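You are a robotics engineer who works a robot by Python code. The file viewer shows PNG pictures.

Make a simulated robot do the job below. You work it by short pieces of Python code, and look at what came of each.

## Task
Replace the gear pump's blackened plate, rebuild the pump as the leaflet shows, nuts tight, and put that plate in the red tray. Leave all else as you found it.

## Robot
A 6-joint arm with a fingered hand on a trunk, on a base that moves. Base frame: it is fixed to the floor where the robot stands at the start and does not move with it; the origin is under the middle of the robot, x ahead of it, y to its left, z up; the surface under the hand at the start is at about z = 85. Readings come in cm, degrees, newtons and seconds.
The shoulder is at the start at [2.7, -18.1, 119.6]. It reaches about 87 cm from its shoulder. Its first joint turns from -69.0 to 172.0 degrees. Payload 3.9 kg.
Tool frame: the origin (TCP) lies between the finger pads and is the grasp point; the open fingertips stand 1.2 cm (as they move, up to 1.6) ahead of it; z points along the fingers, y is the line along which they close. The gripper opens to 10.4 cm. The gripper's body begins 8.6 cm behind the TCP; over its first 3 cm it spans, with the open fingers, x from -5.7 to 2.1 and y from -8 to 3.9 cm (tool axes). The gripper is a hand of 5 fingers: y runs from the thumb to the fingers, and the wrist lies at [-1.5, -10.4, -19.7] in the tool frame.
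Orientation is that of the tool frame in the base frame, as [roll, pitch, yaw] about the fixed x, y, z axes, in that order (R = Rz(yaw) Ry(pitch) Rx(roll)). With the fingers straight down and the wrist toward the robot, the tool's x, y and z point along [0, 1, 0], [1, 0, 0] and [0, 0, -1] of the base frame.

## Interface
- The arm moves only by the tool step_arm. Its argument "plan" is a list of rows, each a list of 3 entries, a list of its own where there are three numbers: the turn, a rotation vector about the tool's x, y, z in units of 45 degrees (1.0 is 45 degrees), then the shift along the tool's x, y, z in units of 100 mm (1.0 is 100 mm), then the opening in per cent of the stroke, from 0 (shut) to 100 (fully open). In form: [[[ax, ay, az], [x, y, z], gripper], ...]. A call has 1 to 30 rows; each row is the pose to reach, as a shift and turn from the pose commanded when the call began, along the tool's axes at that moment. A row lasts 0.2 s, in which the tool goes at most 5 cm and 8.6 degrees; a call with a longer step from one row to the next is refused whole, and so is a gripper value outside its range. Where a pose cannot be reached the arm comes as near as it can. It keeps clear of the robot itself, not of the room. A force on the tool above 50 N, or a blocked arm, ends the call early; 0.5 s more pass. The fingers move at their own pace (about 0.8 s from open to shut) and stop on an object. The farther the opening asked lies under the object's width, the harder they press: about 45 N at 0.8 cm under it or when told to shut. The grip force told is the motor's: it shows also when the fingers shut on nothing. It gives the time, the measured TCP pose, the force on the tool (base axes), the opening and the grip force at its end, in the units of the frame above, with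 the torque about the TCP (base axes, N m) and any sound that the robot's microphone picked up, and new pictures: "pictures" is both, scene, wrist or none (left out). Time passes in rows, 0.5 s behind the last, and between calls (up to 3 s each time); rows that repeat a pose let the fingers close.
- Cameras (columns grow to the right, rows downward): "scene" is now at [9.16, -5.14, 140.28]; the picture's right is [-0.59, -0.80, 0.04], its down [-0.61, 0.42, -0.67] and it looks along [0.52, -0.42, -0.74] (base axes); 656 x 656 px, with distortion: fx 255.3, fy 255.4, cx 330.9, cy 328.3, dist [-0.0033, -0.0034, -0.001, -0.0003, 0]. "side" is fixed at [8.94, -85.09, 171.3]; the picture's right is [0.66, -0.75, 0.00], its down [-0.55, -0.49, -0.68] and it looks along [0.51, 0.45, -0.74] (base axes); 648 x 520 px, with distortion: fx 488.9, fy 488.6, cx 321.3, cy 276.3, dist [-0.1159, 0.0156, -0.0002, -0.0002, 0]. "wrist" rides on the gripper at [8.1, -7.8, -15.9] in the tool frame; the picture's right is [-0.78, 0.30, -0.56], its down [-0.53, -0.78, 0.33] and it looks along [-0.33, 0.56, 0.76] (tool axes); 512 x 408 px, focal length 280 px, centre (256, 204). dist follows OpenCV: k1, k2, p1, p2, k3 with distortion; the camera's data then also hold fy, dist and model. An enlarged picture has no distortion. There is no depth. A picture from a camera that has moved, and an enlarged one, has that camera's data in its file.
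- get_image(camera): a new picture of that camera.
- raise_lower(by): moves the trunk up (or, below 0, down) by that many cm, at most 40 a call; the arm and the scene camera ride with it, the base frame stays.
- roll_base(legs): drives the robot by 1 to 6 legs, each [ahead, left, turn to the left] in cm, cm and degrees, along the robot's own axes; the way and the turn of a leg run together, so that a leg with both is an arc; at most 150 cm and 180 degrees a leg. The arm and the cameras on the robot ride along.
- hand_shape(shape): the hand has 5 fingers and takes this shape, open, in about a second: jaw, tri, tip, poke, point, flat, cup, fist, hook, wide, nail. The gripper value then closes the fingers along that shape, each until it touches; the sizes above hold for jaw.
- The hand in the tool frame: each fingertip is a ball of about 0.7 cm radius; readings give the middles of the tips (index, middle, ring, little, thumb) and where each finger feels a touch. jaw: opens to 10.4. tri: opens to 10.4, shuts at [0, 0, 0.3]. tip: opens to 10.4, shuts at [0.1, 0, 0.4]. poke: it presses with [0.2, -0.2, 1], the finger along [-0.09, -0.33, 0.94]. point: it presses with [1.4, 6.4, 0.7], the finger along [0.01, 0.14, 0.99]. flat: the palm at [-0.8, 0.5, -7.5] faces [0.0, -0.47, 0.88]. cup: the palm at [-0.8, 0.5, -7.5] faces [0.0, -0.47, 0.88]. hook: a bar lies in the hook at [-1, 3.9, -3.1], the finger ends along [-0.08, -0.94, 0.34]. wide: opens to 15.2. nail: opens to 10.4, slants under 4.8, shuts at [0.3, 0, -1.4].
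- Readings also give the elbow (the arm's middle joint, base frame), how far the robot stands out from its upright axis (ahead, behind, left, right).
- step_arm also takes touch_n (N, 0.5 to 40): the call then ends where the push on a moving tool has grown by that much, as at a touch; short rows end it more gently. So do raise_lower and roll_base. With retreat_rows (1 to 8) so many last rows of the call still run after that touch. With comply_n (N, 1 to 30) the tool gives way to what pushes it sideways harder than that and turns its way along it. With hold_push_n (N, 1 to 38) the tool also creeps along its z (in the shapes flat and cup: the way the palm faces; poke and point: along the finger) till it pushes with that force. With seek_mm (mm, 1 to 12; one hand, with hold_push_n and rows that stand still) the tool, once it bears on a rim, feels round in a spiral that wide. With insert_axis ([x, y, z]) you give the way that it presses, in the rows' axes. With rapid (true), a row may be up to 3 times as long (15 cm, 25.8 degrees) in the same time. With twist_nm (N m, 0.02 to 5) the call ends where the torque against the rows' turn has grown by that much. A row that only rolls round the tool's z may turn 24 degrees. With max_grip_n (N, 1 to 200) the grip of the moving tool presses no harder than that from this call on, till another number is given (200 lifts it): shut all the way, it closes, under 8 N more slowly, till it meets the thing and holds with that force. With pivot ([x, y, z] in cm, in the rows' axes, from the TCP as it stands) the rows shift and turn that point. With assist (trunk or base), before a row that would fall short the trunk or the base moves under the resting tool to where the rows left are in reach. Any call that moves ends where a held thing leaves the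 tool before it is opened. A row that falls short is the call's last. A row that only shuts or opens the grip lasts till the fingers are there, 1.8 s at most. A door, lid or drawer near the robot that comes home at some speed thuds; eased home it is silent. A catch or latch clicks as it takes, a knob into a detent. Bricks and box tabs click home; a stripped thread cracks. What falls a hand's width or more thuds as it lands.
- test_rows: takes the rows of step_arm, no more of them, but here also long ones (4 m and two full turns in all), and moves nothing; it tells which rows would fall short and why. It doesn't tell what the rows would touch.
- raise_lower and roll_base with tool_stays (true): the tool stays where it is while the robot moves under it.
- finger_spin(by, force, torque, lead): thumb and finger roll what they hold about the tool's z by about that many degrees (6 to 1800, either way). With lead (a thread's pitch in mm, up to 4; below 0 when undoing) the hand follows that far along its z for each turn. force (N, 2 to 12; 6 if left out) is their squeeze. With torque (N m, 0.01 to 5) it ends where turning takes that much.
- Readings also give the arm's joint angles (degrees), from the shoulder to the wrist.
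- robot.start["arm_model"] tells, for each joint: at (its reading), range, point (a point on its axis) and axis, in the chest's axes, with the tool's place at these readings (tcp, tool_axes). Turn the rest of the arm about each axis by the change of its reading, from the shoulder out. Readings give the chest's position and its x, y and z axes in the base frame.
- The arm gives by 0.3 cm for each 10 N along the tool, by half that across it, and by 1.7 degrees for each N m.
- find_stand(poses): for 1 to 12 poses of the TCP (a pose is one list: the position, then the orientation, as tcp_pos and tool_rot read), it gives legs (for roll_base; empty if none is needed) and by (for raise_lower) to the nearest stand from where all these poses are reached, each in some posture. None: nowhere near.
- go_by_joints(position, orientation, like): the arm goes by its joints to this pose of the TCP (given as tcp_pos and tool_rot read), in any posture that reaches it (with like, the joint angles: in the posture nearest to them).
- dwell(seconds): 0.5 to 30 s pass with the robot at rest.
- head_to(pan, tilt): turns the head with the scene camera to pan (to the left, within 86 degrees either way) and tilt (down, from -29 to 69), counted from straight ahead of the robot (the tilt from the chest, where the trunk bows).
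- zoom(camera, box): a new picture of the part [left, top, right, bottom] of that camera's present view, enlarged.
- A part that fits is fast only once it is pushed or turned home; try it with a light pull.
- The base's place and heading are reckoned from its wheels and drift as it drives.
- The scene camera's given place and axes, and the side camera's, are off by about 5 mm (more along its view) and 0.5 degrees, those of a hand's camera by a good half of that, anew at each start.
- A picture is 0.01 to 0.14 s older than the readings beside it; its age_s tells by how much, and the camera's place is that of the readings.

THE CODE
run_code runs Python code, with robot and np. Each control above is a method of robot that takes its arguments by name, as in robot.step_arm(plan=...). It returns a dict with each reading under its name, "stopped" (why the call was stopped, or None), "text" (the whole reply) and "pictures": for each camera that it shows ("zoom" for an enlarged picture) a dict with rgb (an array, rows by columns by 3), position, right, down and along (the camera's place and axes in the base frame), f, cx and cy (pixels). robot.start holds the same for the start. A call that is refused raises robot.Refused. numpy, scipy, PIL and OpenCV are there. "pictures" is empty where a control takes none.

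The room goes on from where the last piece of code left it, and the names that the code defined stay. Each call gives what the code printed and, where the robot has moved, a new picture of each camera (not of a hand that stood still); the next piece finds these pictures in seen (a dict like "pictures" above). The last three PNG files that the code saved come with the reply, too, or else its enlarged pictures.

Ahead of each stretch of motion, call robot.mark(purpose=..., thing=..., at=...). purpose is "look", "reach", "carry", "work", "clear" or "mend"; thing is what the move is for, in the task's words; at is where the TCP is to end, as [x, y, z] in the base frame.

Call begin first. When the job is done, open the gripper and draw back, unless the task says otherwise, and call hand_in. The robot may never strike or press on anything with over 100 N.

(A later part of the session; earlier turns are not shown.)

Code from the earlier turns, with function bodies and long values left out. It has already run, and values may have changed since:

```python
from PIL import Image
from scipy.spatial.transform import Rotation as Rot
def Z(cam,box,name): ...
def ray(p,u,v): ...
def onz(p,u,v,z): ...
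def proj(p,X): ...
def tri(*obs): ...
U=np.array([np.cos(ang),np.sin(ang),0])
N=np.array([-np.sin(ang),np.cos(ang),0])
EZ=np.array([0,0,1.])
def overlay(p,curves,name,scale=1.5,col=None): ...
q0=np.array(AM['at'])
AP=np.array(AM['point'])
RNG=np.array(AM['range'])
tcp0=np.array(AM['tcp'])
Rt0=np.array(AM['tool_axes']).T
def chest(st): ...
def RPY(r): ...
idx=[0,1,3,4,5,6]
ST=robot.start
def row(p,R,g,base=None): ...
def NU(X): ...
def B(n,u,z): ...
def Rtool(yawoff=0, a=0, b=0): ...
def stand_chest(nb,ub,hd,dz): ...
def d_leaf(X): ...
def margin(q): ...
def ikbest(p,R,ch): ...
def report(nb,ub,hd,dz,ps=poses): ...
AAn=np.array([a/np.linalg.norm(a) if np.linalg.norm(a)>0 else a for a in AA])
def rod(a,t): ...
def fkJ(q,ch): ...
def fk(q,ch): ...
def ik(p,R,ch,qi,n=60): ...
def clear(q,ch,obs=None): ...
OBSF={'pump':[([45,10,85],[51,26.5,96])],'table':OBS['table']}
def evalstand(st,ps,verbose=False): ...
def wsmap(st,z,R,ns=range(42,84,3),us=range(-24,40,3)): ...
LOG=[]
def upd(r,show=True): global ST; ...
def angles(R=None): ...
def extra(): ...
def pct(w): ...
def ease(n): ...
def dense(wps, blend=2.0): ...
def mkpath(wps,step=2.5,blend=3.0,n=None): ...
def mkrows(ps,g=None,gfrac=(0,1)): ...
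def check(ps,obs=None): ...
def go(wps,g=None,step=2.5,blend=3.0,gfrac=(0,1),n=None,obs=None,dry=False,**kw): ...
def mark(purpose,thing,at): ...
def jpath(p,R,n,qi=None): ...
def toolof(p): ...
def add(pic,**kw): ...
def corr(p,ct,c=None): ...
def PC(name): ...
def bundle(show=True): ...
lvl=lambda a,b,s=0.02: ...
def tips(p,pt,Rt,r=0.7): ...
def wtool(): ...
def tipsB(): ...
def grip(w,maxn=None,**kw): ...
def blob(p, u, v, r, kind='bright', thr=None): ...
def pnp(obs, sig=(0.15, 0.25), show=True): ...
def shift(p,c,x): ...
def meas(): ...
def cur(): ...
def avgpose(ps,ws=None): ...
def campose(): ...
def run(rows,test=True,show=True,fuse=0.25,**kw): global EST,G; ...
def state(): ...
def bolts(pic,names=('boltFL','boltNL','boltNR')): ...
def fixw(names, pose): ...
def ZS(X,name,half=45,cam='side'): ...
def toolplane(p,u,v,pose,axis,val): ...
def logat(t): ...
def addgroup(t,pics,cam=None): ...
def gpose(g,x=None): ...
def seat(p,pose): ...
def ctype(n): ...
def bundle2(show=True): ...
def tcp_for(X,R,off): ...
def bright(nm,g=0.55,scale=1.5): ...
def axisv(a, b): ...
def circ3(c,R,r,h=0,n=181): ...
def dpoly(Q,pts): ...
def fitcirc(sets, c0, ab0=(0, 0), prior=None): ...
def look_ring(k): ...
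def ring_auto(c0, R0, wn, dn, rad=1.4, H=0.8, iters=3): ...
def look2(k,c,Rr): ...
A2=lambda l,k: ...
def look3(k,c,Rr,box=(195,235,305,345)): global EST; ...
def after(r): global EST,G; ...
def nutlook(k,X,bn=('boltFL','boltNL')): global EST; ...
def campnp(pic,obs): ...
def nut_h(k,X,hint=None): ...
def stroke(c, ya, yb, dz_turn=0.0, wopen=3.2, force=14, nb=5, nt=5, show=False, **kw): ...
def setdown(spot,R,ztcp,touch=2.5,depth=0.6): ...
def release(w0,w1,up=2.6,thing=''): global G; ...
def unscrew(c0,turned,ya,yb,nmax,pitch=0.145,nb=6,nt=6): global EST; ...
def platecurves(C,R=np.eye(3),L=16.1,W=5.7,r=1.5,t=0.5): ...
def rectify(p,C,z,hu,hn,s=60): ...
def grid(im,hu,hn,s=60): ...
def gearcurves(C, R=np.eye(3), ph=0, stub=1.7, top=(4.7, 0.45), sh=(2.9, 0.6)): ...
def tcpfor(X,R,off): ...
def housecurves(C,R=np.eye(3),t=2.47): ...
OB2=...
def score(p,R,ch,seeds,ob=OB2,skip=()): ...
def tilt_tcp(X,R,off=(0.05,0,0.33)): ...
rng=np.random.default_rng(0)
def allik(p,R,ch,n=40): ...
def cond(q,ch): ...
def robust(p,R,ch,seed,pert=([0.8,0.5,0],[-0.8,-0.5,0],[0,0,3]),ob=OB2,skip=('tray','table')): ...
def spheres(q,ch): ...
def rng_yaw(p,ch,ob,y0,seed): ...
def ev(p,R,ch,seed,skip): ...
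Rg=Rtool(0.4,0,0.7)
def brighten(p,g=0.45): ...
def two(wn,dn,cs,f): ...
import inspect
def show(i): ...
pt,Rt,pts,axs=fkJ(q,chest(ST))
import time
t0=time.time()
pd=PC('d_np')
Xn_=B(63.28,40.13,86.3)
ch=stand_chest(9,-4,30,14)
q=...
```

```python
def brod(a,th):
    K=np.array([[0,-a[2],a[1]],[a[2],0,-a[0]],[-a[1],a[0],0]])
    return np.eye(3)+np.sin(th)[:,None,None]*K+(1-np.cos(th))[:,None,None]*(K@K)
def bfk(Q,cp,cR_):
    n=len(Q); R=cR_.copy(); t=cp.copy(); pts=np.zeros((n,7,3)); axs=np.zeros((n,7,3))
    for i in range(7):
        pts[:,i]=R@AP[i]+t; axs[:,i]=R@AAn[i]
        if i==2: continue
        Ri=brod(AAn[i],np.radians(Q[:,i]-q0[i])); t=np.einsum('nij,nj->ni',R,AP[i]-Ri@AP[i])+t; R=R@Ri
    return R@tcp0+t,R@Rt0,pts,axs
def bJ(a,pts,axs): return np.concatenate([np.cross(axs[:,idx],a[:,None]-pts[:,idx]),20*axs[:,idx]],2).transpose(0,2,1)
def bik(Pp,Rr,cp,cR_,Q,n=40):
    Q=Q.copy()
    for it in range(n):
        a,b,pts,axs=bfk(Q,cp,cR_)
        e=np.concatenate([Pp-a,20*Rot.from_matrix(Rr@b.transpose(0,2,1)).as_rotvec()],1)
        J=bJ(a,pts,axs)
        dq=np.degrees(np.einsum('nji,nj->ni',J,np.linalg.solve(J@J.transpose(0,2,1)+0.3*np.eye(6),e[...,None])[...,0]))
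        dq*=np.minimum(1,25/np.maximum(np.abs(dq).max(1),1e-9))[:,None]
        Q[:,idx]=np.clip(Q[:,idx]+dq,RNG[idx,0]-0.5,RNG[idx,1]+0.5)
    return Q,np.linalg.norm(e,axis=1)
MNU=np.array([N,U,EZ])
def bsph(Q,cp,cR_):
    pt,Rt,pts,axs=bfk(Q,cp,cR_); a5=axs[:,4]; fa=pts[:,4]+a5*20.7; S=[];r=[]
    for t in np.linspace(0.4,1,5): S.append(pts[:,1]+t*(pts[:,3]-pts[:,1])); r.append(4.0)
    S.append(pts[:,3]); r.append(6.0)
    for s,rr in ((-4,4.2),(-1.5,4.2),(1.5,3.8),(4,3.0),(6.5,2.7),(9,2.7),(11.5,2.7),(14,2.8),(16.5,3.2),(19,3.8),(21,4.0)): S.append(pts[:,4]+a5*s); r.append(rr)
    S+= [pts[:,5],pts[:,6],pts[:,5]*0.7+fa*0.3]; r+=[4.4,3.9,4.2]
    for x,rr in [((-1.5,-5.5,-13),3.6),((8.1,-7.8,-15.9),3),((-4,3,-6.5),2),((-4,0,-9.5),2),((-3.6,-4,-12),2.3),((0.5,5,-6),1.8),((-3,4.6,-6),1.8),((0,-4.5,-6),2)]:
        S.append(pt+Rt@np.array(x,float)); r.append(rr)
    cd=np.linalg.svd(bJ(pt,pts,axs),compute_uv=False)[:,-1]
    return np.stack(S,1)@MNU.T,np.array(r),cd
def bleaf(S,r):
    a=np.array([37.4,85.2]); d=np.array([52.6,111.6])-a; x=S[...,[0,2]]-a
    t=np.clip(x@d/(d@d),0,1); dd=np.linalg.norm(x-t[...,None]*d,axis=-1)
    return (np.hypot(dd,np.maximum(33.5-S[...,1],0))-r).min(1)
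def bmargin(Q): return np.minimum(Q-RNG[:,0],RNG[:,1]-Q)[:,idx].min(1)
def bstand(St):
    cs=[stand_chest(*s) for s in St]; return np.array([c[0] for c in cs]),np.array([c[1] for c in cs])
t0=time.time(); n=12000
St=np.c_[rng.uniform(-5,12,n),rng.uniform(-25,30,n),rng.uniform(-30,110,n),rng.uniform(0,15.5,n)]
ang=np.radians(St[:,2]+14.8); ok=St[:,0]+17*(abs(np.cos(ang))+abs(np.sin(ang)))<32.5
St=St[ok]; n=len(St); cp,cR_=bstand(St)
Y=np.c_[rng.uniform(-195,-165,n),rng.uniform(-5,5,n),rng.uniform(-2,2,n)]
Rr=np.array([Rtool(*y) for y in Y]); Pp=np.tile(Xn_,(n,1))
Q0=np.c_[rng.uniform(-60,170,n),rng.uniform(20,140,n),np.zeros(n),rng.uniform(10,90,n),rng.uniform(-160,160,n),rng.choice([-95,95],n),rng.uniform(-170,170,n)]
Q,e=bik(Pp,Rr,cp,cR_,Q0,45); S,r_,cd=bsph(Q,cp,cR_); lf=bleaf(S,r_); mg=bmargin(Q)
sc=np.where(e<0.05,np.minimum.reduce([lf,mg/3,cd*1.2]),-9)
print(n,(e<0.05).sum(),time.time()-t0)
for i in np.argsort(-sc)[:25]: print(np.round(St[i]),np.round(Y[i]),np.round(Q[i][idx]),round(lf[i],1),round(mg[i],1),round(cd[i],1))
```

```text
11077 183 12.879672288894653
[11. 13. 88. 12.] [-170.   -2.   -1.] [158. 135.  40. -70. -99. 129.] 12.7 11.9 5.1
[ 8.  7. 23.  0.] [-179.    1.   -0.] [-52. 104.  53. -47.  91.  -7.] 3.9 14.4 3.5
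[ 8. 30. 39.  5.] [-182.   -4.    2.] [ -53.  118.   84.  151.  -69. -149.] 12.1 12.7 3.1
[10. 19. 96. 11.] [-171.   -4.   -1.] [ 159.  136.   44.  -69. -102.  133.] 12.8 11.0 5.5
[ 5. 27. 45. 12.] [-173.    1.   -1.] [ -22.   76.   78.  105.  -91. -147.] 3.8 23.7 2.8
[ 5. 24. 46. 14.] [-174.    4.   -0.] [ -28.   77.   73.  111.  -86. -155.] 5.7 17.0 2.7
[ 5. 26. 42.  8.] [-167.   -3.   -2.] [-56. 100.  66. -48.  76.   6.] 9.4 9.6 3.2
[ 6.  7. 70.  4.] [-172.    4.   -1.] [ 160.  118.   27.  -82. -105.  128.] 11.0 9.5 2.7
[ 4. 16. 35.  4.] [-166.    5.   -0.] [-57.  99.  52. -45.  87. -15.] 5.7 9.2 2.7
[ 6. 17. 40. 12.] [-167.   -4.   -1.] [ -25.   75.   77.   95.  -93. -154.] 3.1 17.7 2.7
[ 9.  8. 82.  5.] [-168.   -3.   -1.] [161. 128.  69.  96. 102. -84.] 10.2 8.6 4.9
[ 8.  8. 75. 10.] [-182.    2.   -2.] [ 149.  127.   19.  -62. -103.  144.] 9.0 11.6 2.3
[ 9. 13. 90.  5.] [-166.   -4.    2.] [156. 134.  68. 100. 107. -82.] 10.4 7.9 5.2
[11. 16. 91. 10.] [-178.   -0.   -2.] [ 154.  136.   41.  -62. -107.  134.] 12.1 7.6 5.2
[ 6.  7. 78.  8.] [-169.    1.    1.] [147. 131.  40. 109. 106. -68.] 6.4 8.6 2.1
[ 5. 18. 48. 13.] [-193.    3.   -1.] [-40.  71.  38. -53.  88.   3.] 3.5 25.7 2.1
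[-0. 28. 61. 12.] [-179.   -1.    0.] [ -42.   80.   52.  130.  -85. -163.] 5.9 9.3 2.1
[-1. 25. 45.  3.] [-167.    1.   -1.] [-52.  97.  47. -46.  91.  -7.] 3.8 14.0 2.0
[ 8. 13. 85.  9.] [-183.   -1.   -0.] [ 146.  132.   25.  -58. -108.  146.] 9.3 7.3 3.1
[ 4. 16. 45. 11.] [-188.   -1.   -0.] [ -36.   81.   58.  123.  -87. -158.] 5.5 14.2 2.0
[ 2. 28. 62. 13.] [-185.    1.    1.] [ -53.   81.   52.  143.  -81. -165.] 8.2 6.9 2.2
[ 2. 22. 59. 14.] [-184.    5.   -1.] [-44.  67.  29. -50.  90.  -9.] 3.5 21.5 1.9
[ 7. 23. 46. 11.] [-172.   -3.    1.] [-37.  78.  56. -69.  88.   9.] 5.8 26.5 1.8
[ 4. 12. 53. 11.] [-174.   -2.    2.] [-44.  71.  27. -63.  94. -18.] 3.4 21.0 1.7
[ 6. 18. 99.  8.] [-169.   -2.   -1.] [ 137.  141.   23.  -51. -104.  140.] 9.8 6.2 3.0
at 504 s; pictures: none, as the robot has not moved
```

```python
from scipy.spatial import ConvexHull
RAILS=[(59.66,66.9,35.65,36.85),(59.66,66.9,42.85,44.03)]
rp=np.vstack([np.stack(np.meshgrid(np.linspace(a,b,37),[c,d]),-1).reshape(-1,2) for a,b,c,d in RAILS])
def pl_axes(th):
    t=np.radians(th); return np.array([np.cos(t),-np.sin(t)]),np.array([np.sin(t),np.cos(t)])   # fwd, right in (N,U)
def support(c,th):
    f,r=pl_axes(th); x=rp-c; a=np.abs(x@f); b=np.abs(x@r)
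    ins=(np.hypot(np.maximum(a-1.35,0),np.maximum(b-6.55,0))<1.5)
    if ins.sum()<3: return -9
    try: h=ConvexHull(rp[ins])
    except Exception: return -9
    return -np.max(h.equations[:,:2]@c+h.equations[:,2])
def fclear(c,th,w=6.5):
    f,r=pl_axes(th); best=9
    for ww in (w,4.3):
        h=ww/2+0.8
        for p in (c-f*h,c+f*h+r*0.9,c+f*h-r*0.9):
            for a,b,cc,d in RAILS: best=min(best,np.hypot(max(a-p[0],p[0]-b,0),max(cc-p[1],p[1]-d,0))-0.7)
    return best
print(NU(Rtool(-45)[:,1]),pl_axes(-45))
t0=time.time(); res={}
for th in (-30,-35,-40,-45,-50,-55,-60,-65,-70):
    L=[]
    for n_ in np.arange(60,68,0.4):
        for u_ in np.arange(36,44,0.4):
            c=np.array([n_,u_]); fc=fclear(c,th)
            if fc<0.15: continue
            s=support(c,th)
            if s>0.7: L.append((n_,u_,s,fc))
    res[th]=np.array(L)
    if not L: print(th,None); continue
    L=res[th]
    for sname,st in (('start',(0,0,0,10)),('left',(0,-10,0,10)),('tray',(9,-5,25,10))):
        m=len(L); cp,cR_=bstand([st]*m); Pp=np.array([B(x[0],x[1],86.3) for x in L]); Rr=np.tile(Rtool(th,4,-2),(m,1,1))
        Q,e=bik(Pp,Rr,cp,cR_,np.tile([30,25,0,60,-20,-80,70.],(m,1)),40); S,r_,cd=bsph(Q,cp,cR_); lf=bleaf(S,r_); mg=bmargin(Q)
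        sc=np.where(e<0.05,np.minimum.reduce([lf*0.6,L[:,2],L[:,3]*2+0.3,mg/4]),-9); i=np.argmax(sc)
        print(th,sname,np.round(L[i],2),'leaf',round(lf[i],1),'mg',round(mg[i]),np.round(Q[i][idx]),round(sc[i],2))
print(time.time()-t0)
```

```text
[0.71 0.71 0.  ] (array([0.71, 0.71]), array([-0.71,  0.71]))
-30 start [66.   40.    0.9   0.42] leaf 1.1 mg 50 [ 31.  30.  62.   4. -65.  34.] 0.69
-30 left [65.6 40.   1.3  0.3] leaf 2.1 mg 44 [ 36.  38.  46.  14. -54.  24.] 0.9
-30 tray [60.4  37.2   0.74  0.35] leaf 9.3 mg 12 [-41.  62. 132.  66. -70.  71.] -9.0
-35 start [66.  40.4  0.9  0.3] leaf 1.5 mg 49 [ 32.  30.  60.   1. -66.  39.] 0.9
-35 left [65.6  42.8   1.23  0.64] leaf 1.9 mg 32 [ 43.  39.  34.  11. -50.  25.] 1.12
-35 tray [60.4  37.2   0.74  0.6 ] leaf 7.2 mg 0 [-66.  98. 115.  25. -40. 138.] -9.0
-40 start [64.8  36.4   0.75  0.36] leaf 3.0 mg 43 [ 30.  25.  66.  -5. -72.  47.] 0.75
-40 left [65.6  42.8   1.23  0.71] leaf 2.6 mg 30 [ 44.  38.  32.   7. -51.  31.] 1.23
-40 tray [60.4  37.6   0.74  0.82] leaf 7.2 mg 0 [-66.  99. 113.  24. -42. 149.] -9.0
-45 start [62.   36.8   1.15  0.24] leaf 1.5 mg 38 [ 25.  26.  73.  -6. -77.  53.] 0.77
-45 left [65.2  42.4   1.63  0.32] leaf 3.1 mg 33 [ 43.  37.  35.   4. -54.  38.] 0.94
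-45 tray [60.4  38.4   0.74  0.25] leaf 10.1 mg 0 [-66. 102. 130.  60. -39. 126.] -9.0
-50 start [62.8  36.8   1.15  0.41] leaf 2.8 mg 37 [ 28.  25.  69.  -9. -78.  57.] 1.12
-50 left [62.8  36.8   1.15  0.41] leaf 2.8 mg 46 [ 29.  35.  58.   1. -69.  52.] 1.12
-50 tray [60.4  43.2   0.74  0.15] leaf 5.2 mg 7 [-59.  82. 111.  51. -60. 120.] -9.0
-55 start [63.6  36.8   1.15  0.57] leaf 4.2 mg 36 [ 32.  23.  63. -12. -79.  61.] 1.15
-55 left [63.6  36.8   1.15  0.57] leaf 4.2 mg 46 [ 34.  33.  53.  -3. -69.  56.] 1.15
-55 tray [60.4  43.2   0.74  0.37] leaf 10.3 mg 0 [-66. 104. 125.  65. -36. 133.] -9.0
-60 start [64.   37.2   1.55  0.3 ] leaf 5.0 mg 35 [ 34.  23.  59. -14. -80.  65.] 0.91
-60 left [64.   37.2   1.55  0.3 ] leaf 5.0 mg 45 [ 38.  32.  47.  -6. -69.  59.] 0.91
-60 tray [64.   37.2   1.55  0.3 ] leaf 8.7 mg 0 [-66. 103. 110.  55. -45. 151.] -9.0
-65 None
-70 None
2.7536215782165527
at 504 s; pictures: none, as the robot has not moved
```

```python
print('chest now',NU(chest(ST)[0]),'model',NU(stand_chest(0,0,0,10)[0]), 'start',NU(np.array(robot.start['chest position'])))
def minb(st,X,yaws=(-15,-8,0,8,15)):
    bs=np.arange(0,41,1.0); out=[]
    for y in yaws:
        m=len(bs); cp,cR_=bstand([st]*m); Rr=np.array([Rtool(y,0,b) for b in bs]); Pp=np.tile(X,(m,1))
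        Q,e=bik(Pp,Rr,cp,cR_,np.tile([50,15,0,40,0,-70,15.],(m,1)),60); S,r_,cd=bsph(Q,cp,cR_); lf=bleaf(S,r_)
        ok=(e<0.02)&(Q[:,3]>18)
        if ok.any(): i=np.argmax(ok); out.append((y,bs[i],np.round(Q[i][idx]).tolist(),round(lf[i],1),round(cd[i],1)))
    return out
for st in [(0,0,0,10),(0,0,0,0),(0,0,0,-8),(0,0,0,-15),(8,0,0,10),(10,0,0,10),(8,0,0,4),(8,0,0,0),(6,0,0,0),(8,0,10,10),(9,-2,10,10),(9,-4,20,10)]:
    print(st,minb(st,B(86.8,27,86.6),(0,)))
```

```text
chest now [ -2.62   1.01 129.65] model [ -0.6    0.16 129.77] start [ -0.92   0.4  119.77]
(0, 0, 0, 10) []
(0, 0, 0, 0) [(0, np.float64(38.0), [64.0, 21.0, 20.0, 46.0, -8.0, -36.0], np.float64(7.7), np.float64(0.5))]
(0, 0, 0, -8) [(0, np.float64(23.0), [72.0, 20.0, 23.0, 13.0, -33.0, -7.0], np.float64(8.5), np.float64(1.9))]
(0, 0, 0, -15) [(0, np.float64(20.0), [79.0, 20.0, 24.0, 10.0, -43.0, -6.0], np.float64(8.4), np.float64(2.0))]
(8, 0, 0, 10) [(0, np.float64(9.0), [60.0, 19.0, 19.0, 16.0, -31.0, -7.0], np.float64(8.3), np.float64(0.9))]
(10, 0, 0, 10) [(0, np.float64(1.0), [61.0, 19.0, 20.0, 14.0, -41.0, -5.0], np.float64(8.4), np.float64(1.2))]
(8, 0, 0, 4) [(0, np.float64(1.0), [66.0, 20.0, 21.0, 12.0, -47.0, -5.0], np.float64(8.5), np.float64(1.4))]
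(8, 0, 0, 0) [(0, np.float64(0.0), [65.0, 20.0, 32.0, 12.0, -57.0, -3.0], np.float64(7.4), np.float64(3.1))]
(6, 0, 0, 0) [(0, np.float64(5.0), [68.0, 20.0, 24.0, 12.0, -48.0, -5.0], np.float64(8.4), np.float64(2.0))]
(8, 0, 10, 10) [(0, np.float64(0.0), [54.0, 30.0, 27.0, 21.0, -45.0, -3.0], np.float64(7.9), np.float64(2.1))]
(9, -2, 10, 10) [(0, np.float64(0.0), [49.0, 33.0, 34.0, 24.0, -48.0, -3.0], np.float64(7.8), np.float64(3.2))]
(9, -4, 20, 10) [(0, np.float64(0.0), [29.0, 49.0, 47.0, 40.0, -48.0, 6.0], np.float64(5.2), np.float64(4.1))]
at 504 s; pictures: none, as the robot has not moved
```

```python
for i in list(range(0,12))+list(range(12,len(LOG),6)):
    r=LOG[i]; print(i,r['t'],'tcp',NU(np.array(r['tcp_pos'])),'chest',r['chest position'],'ax',r['chest axes'][2],'base',r['robot x, y, heading'],r['trunk travel left (down, up)'])
```

```text
0 0.9 tcp [ 60.09 -11.54 125.65] chest [-1.0, -0.15, 119.77] ax [0.0668, -0.0009, 0.9978] base [-0.37, -0.15, -0.2] [-30.2, 15.5]
1 2.8 tcp [ 60.12 -11.64 135.5 ] chest [-2.54, -0.26, 129.77] ax [0.0118, -0.001, 0.9999] base [-0.37, -0.15, -0.2] [-40.2, 5.5]
2 8.0 tcp [ 48.03  16.35 102.83] chest [-2.64, -0.3, 129.88] ax [0.0101, -0.0023, 0.9999] base [-0.37, -0.15, -0.2] [-40.2, 5.5]
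3 9.9 tcp [48.22 16.08 96.38] chest [-2.68, -0.3, 129.88] ax [0.0099, -0.0023, 0.9999] base [-0.37, -0.15, -0.2] [-40.2, 5.5]
4 11.7 tcp [48.2  16.08 96.38] chest [-2.8, -0.42, 129.78] ax [0.0097, -0.0022, 1.0] base [-0.37, -0.15, -0.2] [-40.2, 5.5]
5 13.5 tcp [48.   16.06 98.18] chest [-2.71, -0.35, 129.68] ax [0.0103, -0.0027, 0.9999] base [-0.37, -0.15, -0.2] [-40.1, 5.7]
6 16.6 tcp [48.16 15.77 96.06] chest [-2.76, -0.3, 129.68] ax [0.0099, -0.0023, 0.9999] base [-0.37, -0.15, -0.2] [-40.1, 5.7]
7 17.8 tcp [48.28 16.   96.41] chest [-2.64, -0.28, 129.76] ax [0.0097, -0.0023, 1.0] base [-0.37, -0.15, -0.2] [-40.1, 5.7]
8 19.2 tcp [47.9  16.08 96.54] chest [-2.9, -0.26, 129.87] ax [0.0088, -0.0022, 1.0] base [-0.37, -0.15, -0.2] [-40.1, 5.7]
9 21.0 tcp [48.14 15.99 99.43] chest [-2.66, -0.37, 129.81] ax [0.01, -0.0023, 0.9999] base [-0.37, -0.15, -0.2] [-40.1, 5.7]
10 25.7 tcp [73.25 32.   87.44] chest [-2.48, -0.45, 129.65] ax [0.0112, -0.0033, 0.9999] base [-0.37, -0.15, -0.2] [-40.1, 5.7]
11 27.8 tcp [73.21 32.02 86.67] chest [-2.5, -0.44, 129.65] ax [0.0111, -0.0032, 0.9999] base [-0.37, -0.15, -0.2] [-40.1, 5.7]
12 30.3 tcp [73.33 31.87 89.12] chest [-2.48, -0.45, 129.65] ax [0.0113, -0.0033, 0.9999] base [-0.37, -0.15, -0.2] [-40.1, 5.7]
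18 41.8 tcp [48.11 16.19 94.42] chest [-2.83, -0.23, 129.8] ax [0.0098, -0.0024, 0.9999] base [-0.37, -0.15, -0.2] [-40.1, 5.7]
24 52.8 tcp [48.39 16.05 93.17] chest [-2.86, -0.24, 129.8] ax [0.0095, -0.0025, 1.0] base [-0.37, -0.15, -0.2] [-40.1, 5.7]
30 61.4 tcp [50.23 16.19 96.46] chest [-2.64, -0.3, 129.81] ax [0.0098, -0.0025, 0.9999] base [-0.37, -0.15, -0.2] [-40.1, 5.7]
36 71.1 tcp [48.23 11.39 99.22] chest [-2.61, -0.24, 129.81] ax [0.0101, -0.002, 0.9999] base [-0.37, -0.15, -0.2] [-40.1, 5.7]
42 139.4 tcp [48.4  11.62 95.43] chest [-2.58, -0.28, 129.74] ax [0.0102, -0.0023, 0.9999] base [-0.37, -0.15, -0.2] [-40.0, 5.7]
48 150.5 tcp [48.52 11.53 95.51] chest [-2.67, -0.51, 129.67] ax [0.0104, -0.0035, 0.9999] base [-0.37, -0.15, -0.2] [-40.0, 5.7]
54 172.8 tcp [48.25 11.56 95.7 ] chest [-2.71, -0.39, 129.67] ax [0.0108, -0.0033, 0.9999] base [-0.37, -0.15, -0.2] [-40.0, 5.7]
60 195.3 tcp [48.19 11.56 95.79] chest [-2.7, -0.44, 129.73] ax [0.0099, -0.0032, 0.9999] base [-0.38, -0.15, -0.2] [-40.0, 5.7]
66 217.8 tcp [74.47 13.08 86.38] chest [-2.41, -0.32, 129.68] ax [0.0114, -0.0024, 0.9999] base [-0.37, -0.15, -0.2] [-40.1, 5.7]
72 228.9 tcp [48.3  24.09 95.51] chest [-2.74, -0.39, 129.76] ax [0.0098, -0.0027, 0.9999] base [-0.37, -0.15, -0.2] [-40.1, 5.7]
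78 255.3 tcp [48.24 23.76 95.44] chest [-2.67, -0.39, 129.66] ax [0.0096, -0.0031, 0.9999] base [-0.37, -0.15, -0.2] [-40.1, 5.7]
84 285.5 tcp [48.29 24.17 95.9 ] chest [-2.62, -0.53, 129.73] ax [0.0104, -0.0039, 0.9999] base [-0.36, -0.15, -0.2] [-40.1, 5.7]
90 311.4 tcp [48.32 24.25 96.43] chest [-2.72, -0.46, 129.73] ax [0.0095, -0.0036, 0.9999] base [-0.37, -0.15, -0.2] [-40.1, 5.7]
96 329.3 tcp [48.38 17.82 94.16] chest [-2.72, -0.38, 129.75] ax [0.0098, -0.0025, 0.9999] base [-0.37, -0.15, -0.2] [-40.1, 5.7]
102 346.1 tcp [72.52  0.   89.45] chest [-2.48, -0.29, 129.76] ax [0.0117, -0.0018, 0.9999] base [-0.37, -0.15, -0.2] [-40.1, 5.7]
108 362.6 tcp [48.42 17.83 93.99] chest [-2.69, -0.3, 129.7] ax [0.0098, -0.0025, 0.9999] base [-0.37, -0.15, -0.2] [-40.0, 5.7]
114 377.4 tcp [74.77 17.42 87.48] chest [-2.43, -0.29, 129.8] ax [0.0118, -0.0028, 0.9999] base [-0.37, -0.15, -0.2] [-40.1, 5.7]
120 390.5 tcp [48.34 16.05 95.8 ] chest [-2.79, -0.25, 129.84] ax [0.0101, -0.0024, 0.9999] base [-0.37, -0.15, -0.2] [-40.1, 5.7]
126 408.2 tcp [48.41 19.58 93.26] chest [-2.76, -0.35, 129.82] ax [0.0096, -0.0024, 1.0] base [-0.37, -0.15, -0.2] [-40.1, 5.7]
132 417.1 tcp [48.44 19.65 93.09] chest [-2.64, -0.41, 129.78] ax [0.0097, -0.0026, 0.9999] base [-0.37, -0.15, -0.2] [-40.0, 5.7]
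138 428.3 tcp [48.43 17.66 91.24] chest [-2.73, -0.32, 129.74] ax [0.0098, -0.0025, 0.9999] base [-0.37, -0.15, -0.2] [-40.1, 5.7]
144 441.6 tcp [48.48 17.69 91.13] chest [-2.76, -0.26, 129.87] ax [0.0097, -0.0023, 1.0] base [-0.37, -0.15, -0.2] [-40.0, 5.7]
150 457.4 tcp [63.57 -0.83 89.98] chest [-2.63, -0.18, 129.8] ax [0.011, -0.0015, 0.9999] base [-0.37, -0.15, -0.2] [-40.1, 5.7]
156 473.9 tcp [66.2  19.14 91.52] chest [-2.6, -0.38, 129.76] ax [0.0111, -0.003, 0.9999] base [-0.37, -0.15, -0.2] [-40.1, 5.7]
162 487.7 tcp [49.   17.3  90.98] chest [-2.49, -0.34, 129.66] ax [0.0121, -0.0031, 0.9999] base [-0.35, -0.16, -0.2] [-40.0, 5.7]
168 499.0 tcp [48.43 17.88 90.72] chest [-2.66, -0.28, 129.71] ax [0.0102, -0.0026, 0.9999] base [-0.37, -0.15, -0.2] [-40.1, 5.7]
at 504 s; pictures: none, as the robot has not moved
```

```python
def rpy(R): return Rot.from_matrix(R).as_euler('xyz',degrees=True).tolist()
for b in (0,5,10,15,20,25):
    X=B(86.8,27,86.6); r=robot.find_stand(poses=[list(map(float,X))+rpy(Rtool(0,0,b)),list(map(float,X+[0,0,4]))+rpy(Rtool(0,0,b))])
    print(b,r['text'][:300])
for b in (0,10,15,20):
    print(b,robot.test_rows(plan=[row(B(60,22,100),Rtool(0),50),row(B(86.8,27,86.6),Rtool(0,0,b),50)])['text'][:600])
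```

```text
0 legs: [[15.0, -7.5, 0.0]]
by: -20.0
5 legs: [[15.0, -7.5, 0.0]]
by: -20.0
10 legs: [[15.0, -7.5, 0.0]]
by: -10.0
15 legs: [[15.0, -7.5, 0.0]]
by: -10.0
20 legs: [[7.5, -7.5, 0.0]]
by: -20.0
25 legs: [[7.5, -7.5, 0.0]]
by: -20.0
0 would fall short: row 2 (row 2: the arm is stretched; short by 11.1 cm and 0.0 degrees; the last pose is in reach with the trunk moved by -35.0 cm; with assist the robot looks for a place from which the rows are in reach)
fingertips at the last pose, as now bent (base frame): [[78.1, -47.7, 86.2], [77.6, -49.4, 86.2], [75.6, -50.5, 92.2], [75.2, -51.6, 92.8], [75.9, -48.0, 86.3]]
10 would fall short: row 2 (row 2: the arm is stretched; short by 9.2 cm and 3.0 degrees; the last pose is in reach with the trunk moved by -35.0 cm; with assist the robot looks for a place from which the rows are in reach)
fingertips at the last pose, as now bent (base frame): [[78.1, -47.7, 86.4], [77.7, -49.4, 86.4], [74.6, -50.3, 92.0], [74.2, -51.3, 92.6], [76.0, -48.0, 86.1]]
15 would fall short: row 2 (row 2: the arm is stretched; short by 8.4 cm and 4.0 degrees; the last pose is in reach with the trunk moved by -30.0 cm; with assist the robot looks for a place from which the rows are in reach)
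fingertips at the last pose, as now bent (base frame): [[78.1, -47.7, 86.5], [77.7, -49.4, 86.5], [74.2, -50.2, 91.8], [73.7, -51.2, 92.4], [76.0, -48.1, 86.0]]
20 would fall short: row 2 (row 2: the arm is stretched; short by 7.6 cm and 5.0 degrees; the last pose is in reach with the trunk moved by -25.0 cm; with assist the robot looks for a place from which the rows are in reach)
fingertips at the last pose, as now bent (base frame): [[78.2, -47.7, 86.6], [77.7, -49.4, 86.6], [73.8, -50.0, 91.6], [73.2, -51.0, 92.1], [76.1, -48.1, 86.0]]
at 504 s; pictures: scene, wrist, side
```

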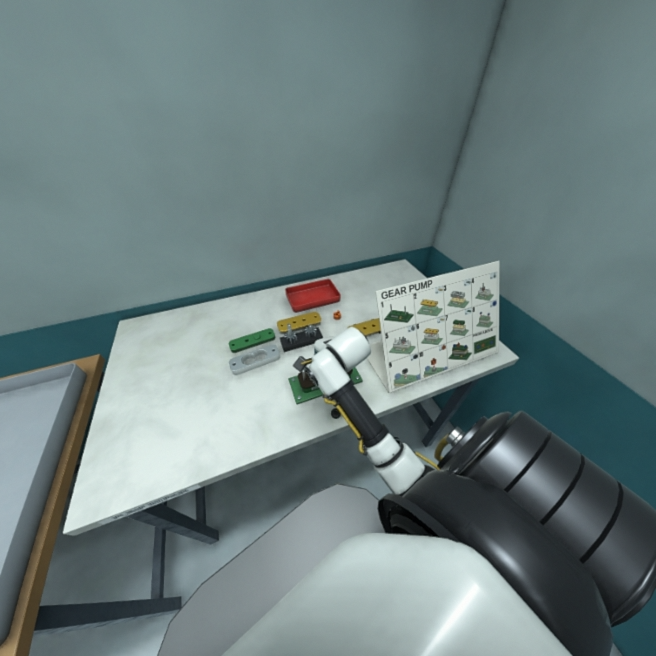

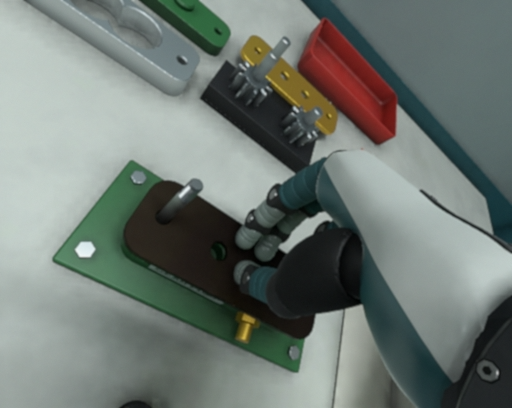

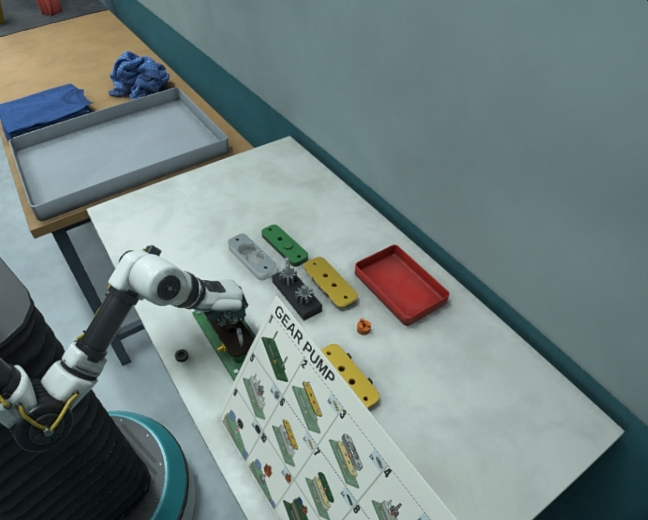

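```python
def stand_chest(nb,ub,hd,dz):
    Rz=Rot.from_euler('z',hd,degrees=True).as_matrix()
    return (B(nb,ub,0)+Rz@np.array([-0.62-0.17*dz,-0.15,0])+[-0.37,-0.15,119.77+dz], Rz@Rot.from_euler('y',3.8-0.32*dz,degrees=True).as_matrix())
print(NU(stand_chest(0,0,0,10)[0]),NU(chest(ST)[0]))
gB2=B(48.42,17.8,89.02)
mark('mend','blackened plate',gB2)
p0,R0=cur()
rows=[row(p0,R0,pct(6.6))]+[row(p0+(gB2-p0)*t,Rg,pct(6.6)) for t in ease(6)]
r=run(rows,max_grip_n=35,touch_n=5); extra(); print(tipsB()[[0,1,4]])
Z('wrist',[40,130,340,370],'w_a')
```

```text
[ -2.52   0.98 129.77] [ -2.62   1.01 129.65]
t 506.8 stop: None | F(NUz) [1.27 0.49 0.3 ] T [0.02 0.01 0.02] w 6.4 gf 0.0 q [-2.1, 10.5, 0.0, 118.5, -0.8, -79.5, 18.2]
   meas avg [48.26 17.78 88.94] [0.37 0.12 0.8 ] EST [48.38 17.79 89.  ] [0.39 0.03 0.73]
shape: tri | fingertips: [[0.88, 4.01, 0.43], [-0.9, 4.01, 0.35], [-2.48, -0.74, -5.58], [-3.65, -0.81, -6.26], [0.01, -4.11, 0.29]] | joints allow a turn about the tool's z of: [40.0, -110.0]
[[52.39 16.89 88.62]
 [52.4  18.67 88.7 ]
 [44.27 17.81 88.66]]
at 507 s; pictures: scene, wrist, side, w_a.png
```

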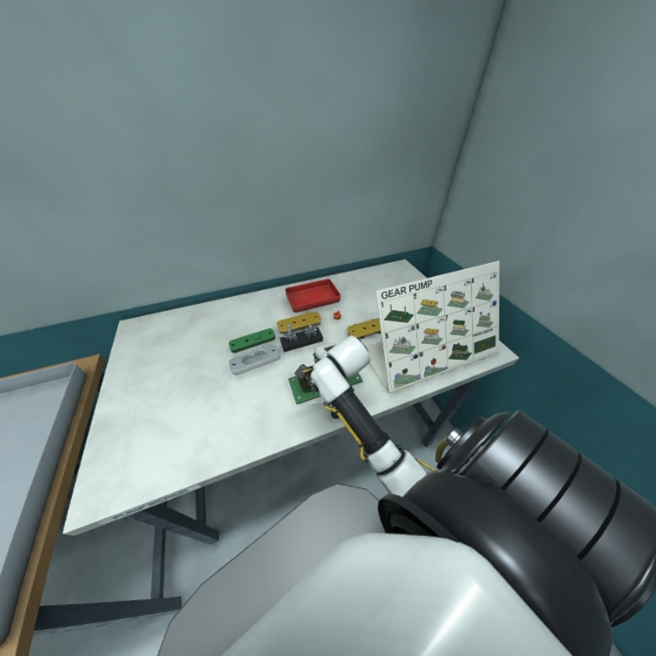

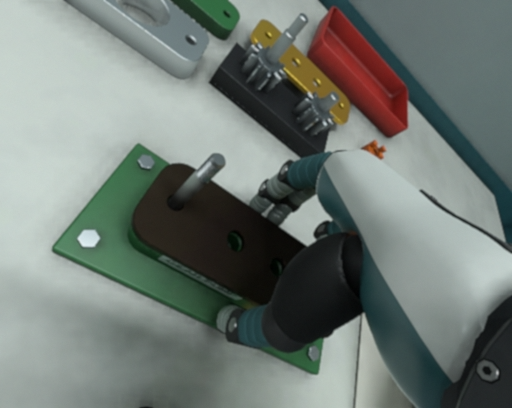

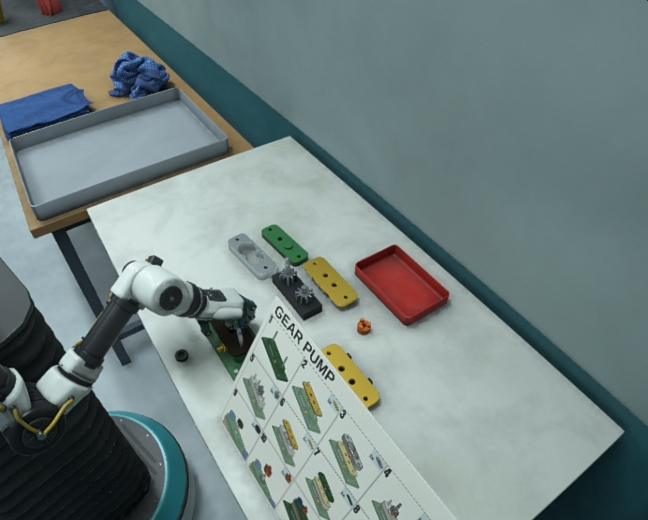

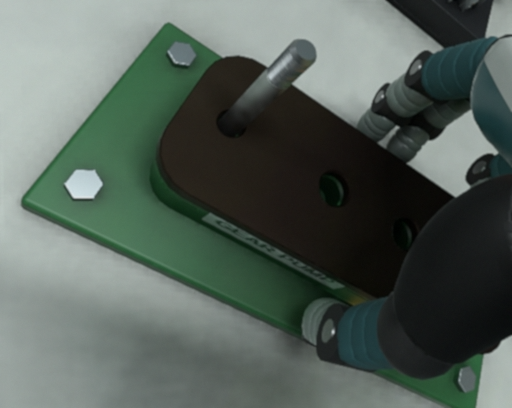

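```python
mark('mend','blackened plate',gB2+[0,0,1.6])
r=run([[[0,0,0],[0,0,0],0]]*3,test=False,max_grip_n=19); extra(); print(tipsB()[[0,1,4]])
p0,R0=cur()
r=run([row(p0+[0,0,z],R0,0) for z in (0.1,0.25,0.45,0.7,1.0,1.3,1.6)],touch_n=20); extra(); print(tipsB()[[0,1,4]])
Z('wrist',[40,130,340,370],'w_a'); ZS(B(48.4,17.8,90),'d_a',45)
```

```text
t 509.1 stop: None | F(NUz) [-1.34  1.6  -1.5 ] T [ 0.02 -0.01 -0.05] w 4.11 gf 19.0 q [-2.1, 10.4, 0.0, 118.4, -1.0, -79.5, 18.1]
   meas avg [48.36 17.83 88.89] [0.26 0.15 0.77] EST [48.38 17.79 89.  ] [0.39 0.03 0.73]
mean force: [0.07, 0.16, -0.1] | shape: tri | fingertips: [[0.82, 2.88, 0.35], [-0.91, 2.79, 0.23], [-2.52, -0.49, -6.47], [-3.6, -0.59, -7.12], [-0.03, -2.76, 0.37]] | touch: [[0.94, 3.11, -0.45], [-0.92, 2.59, 0.31], -, -, [0.05, -2.69, 0.08]] | joints allow a turn about the tool's z of: [40.0, -110.0]
[[51.26 16.96 88.69]
 [51.18 18.69 88.81]
 [45.63 17.84 88.59]]
t 510.9 stop: None | F(NUz) [-3.88 -1.35 -5.5 ] T [ 0.01 -0.   -0.05] w 3.74 gf 18.8 q [-1.1, 11.0, 0.0, 120.7, -0.4, -82.5, 18.3]
   meas avg [48.26 17.82 90.55] [0.3  0.12 0.91] EST [48.38 17.79 90.6 ] [0.39 0.03 0.73]
shape: tri | fingertips: [[0.8, 2.61, 0.26], [-0.94, 2.2, 0.19], [-2.5, -0.43, -6.65], [-3.6, -0.59, -7.12], [0.04, -2.55, 0.15]] | touch: [[0.9, 3.24, -1.03], [-0.9, 3.21, -0.93], -, -, [0.02, -2.59, -0.07]] | joints allow a turn about the tool's z of: [40.0, -110.0]
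[[50.99 16.98 90.37]
 [50.59 18.72 90.44]
 [45.83 17.77 90.42]]
at 511 s; pictures: scene, wrist, side, w_a.png, d_a.png
```

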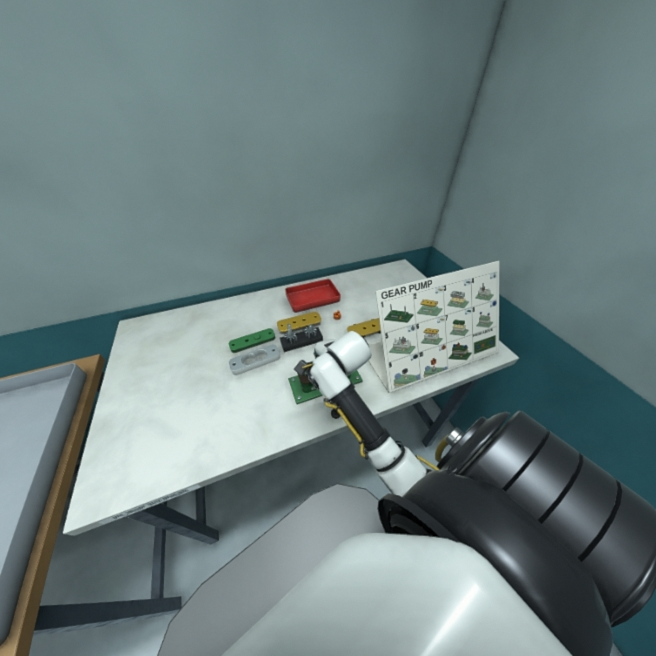

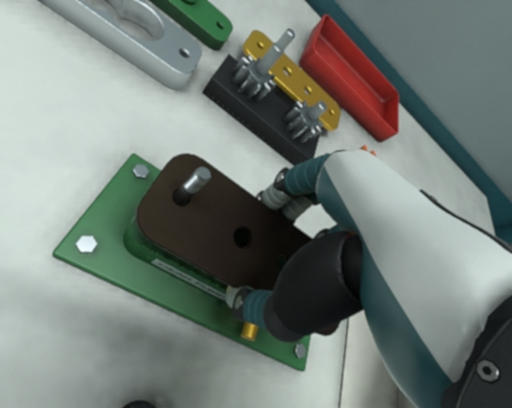

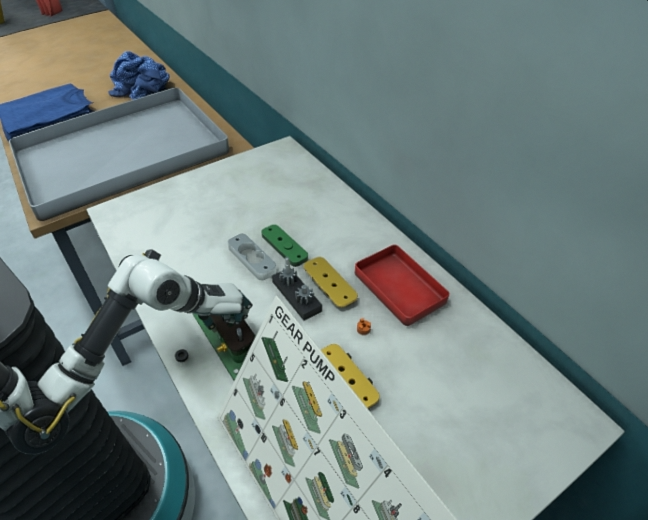

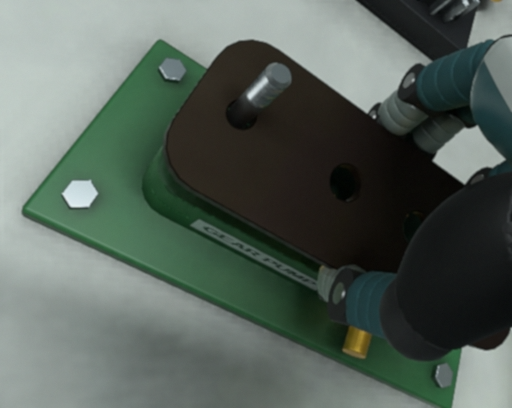

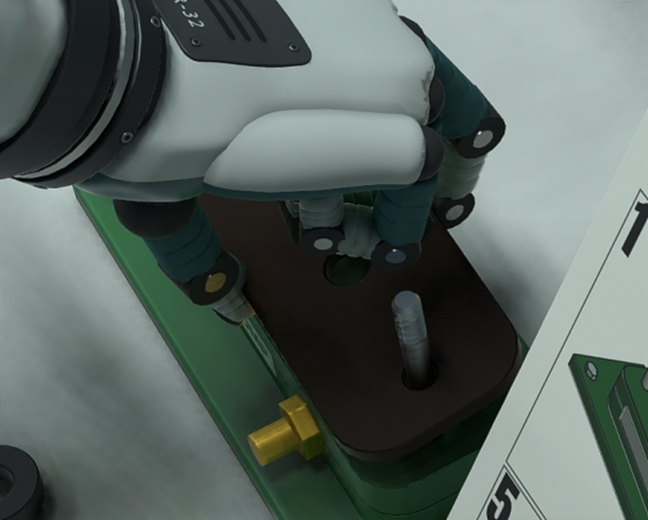

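```python
from scipy.optimize import least_squares
def plateR(yaw,roll,pitch):
    # roll: about U (far edge up >0); pitch: about N (right end up >0)
    return Rot.from_rotvec(EZ*np.radians(yaw)).as_matrix()@Rot.from_rotvec(U*np.radians(roll)).as_matrix()@Rot.from_rotvec(-N*np.radians(pitch)).as_matrix()
print(NU(plateR(0,10,0)@N),NU(plateR(0,0,10)@U))
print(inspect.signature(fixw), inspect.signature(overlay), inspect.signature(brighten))
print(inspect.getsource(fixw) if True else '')
```

```text
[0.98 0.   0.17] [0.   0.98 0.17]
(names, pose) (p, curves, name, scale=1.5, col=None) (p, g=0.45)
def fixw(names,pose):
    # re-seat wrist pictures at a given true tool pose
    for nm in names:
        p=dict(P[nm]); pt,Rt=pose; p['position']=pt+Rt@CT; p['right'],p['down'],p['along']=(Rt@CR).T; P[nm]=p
at 511 s; pictures: none, as the robot has not moved
```

```python
pw=PC('w_a'); pd=PC('d_a')
Image.fromarray(np.hstack([np.array(Image.fromarray(brighten(pw)['rgb']).resize((1024,816),Image.LANCZOS))[:800],np.array(Image.fromarray(brighten(pd)['rgb']).resize((997,800),Image.LANCZOS))])).save('b_raw.png')
two('w_a','d_a',platecurves(B(48.4,17.8,91.4),plateR(0.4,8,0)),'b_ov.png')
```

```text
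at 511 s; pictures: b_ov.png
```

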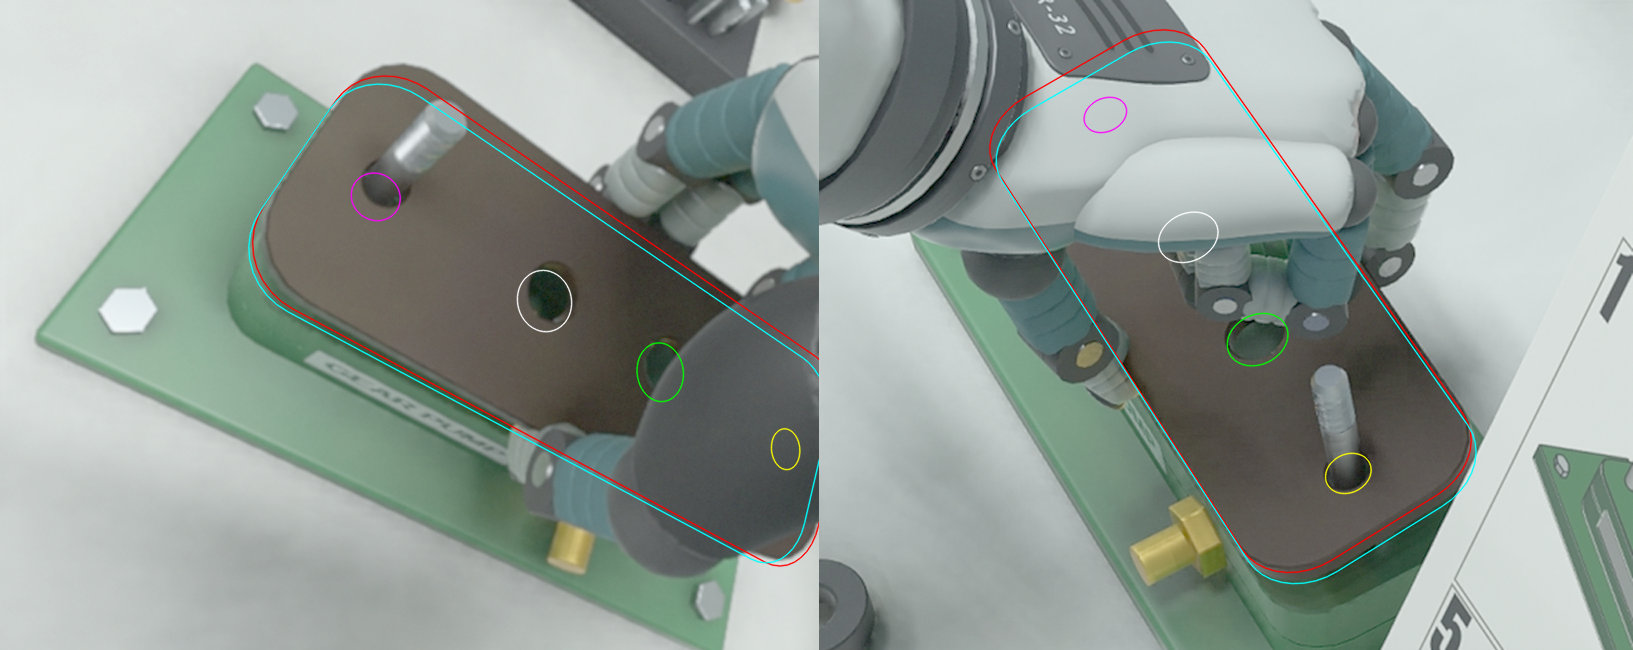

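```python
p0,R0=cur(); tgt=p0+B(-0.15,0,6.2)
mark('carry','blackened plate',tgt)
r=run([row(p0+B(-0.15*min(1,3*t),0,6.2*t),R0,0) for t in ease(12)],comply_n=2,touch_n=8); extra(); print(tipsB()[[0,1,4]])
Z('wrist',[20,110,340,365],'w_a'); ZS(B(48.4,17.8,96),'d_a',45)
```

```text
t 514.2 stop: None | F(NUz) [-0.44 -0.5  -4.6 ] T [ 0.01 -0.01 -0.04] w 3.77 gf 19.0 q [4.1, 12.8, 0.0, 128.3, 1.4, -94.9, 18.5]
   meas avg [48.03 17.91 96.93] [0.29 0.28 1.29] EST [48.03 17.91 96.93] [0.29 0.28 1.29]
shape: tri | fingertips: [[0.81, 2.68, 0.32], [-0.89, 2.25, 0.16], [-2.5, -0.43, -6.65], [-3.6, -0.59, -7.12], [-0.05, -2.44, 0.27]] | touch: [[0.97, 3.28, -0.97], [-0.81, 3.38, -1.05], -, -, [0.0, -2.46, -0.27]] | joints allow a turn about the tool's z of: [80.0, -110.0]
[[50.72 17.08 96.67]
 [50.29 18.78 96.82]
 [45.6  17.97 96.6 ]]
at 514 s; pictures: scene, wrist, side, w_a.png, d_a.png
```

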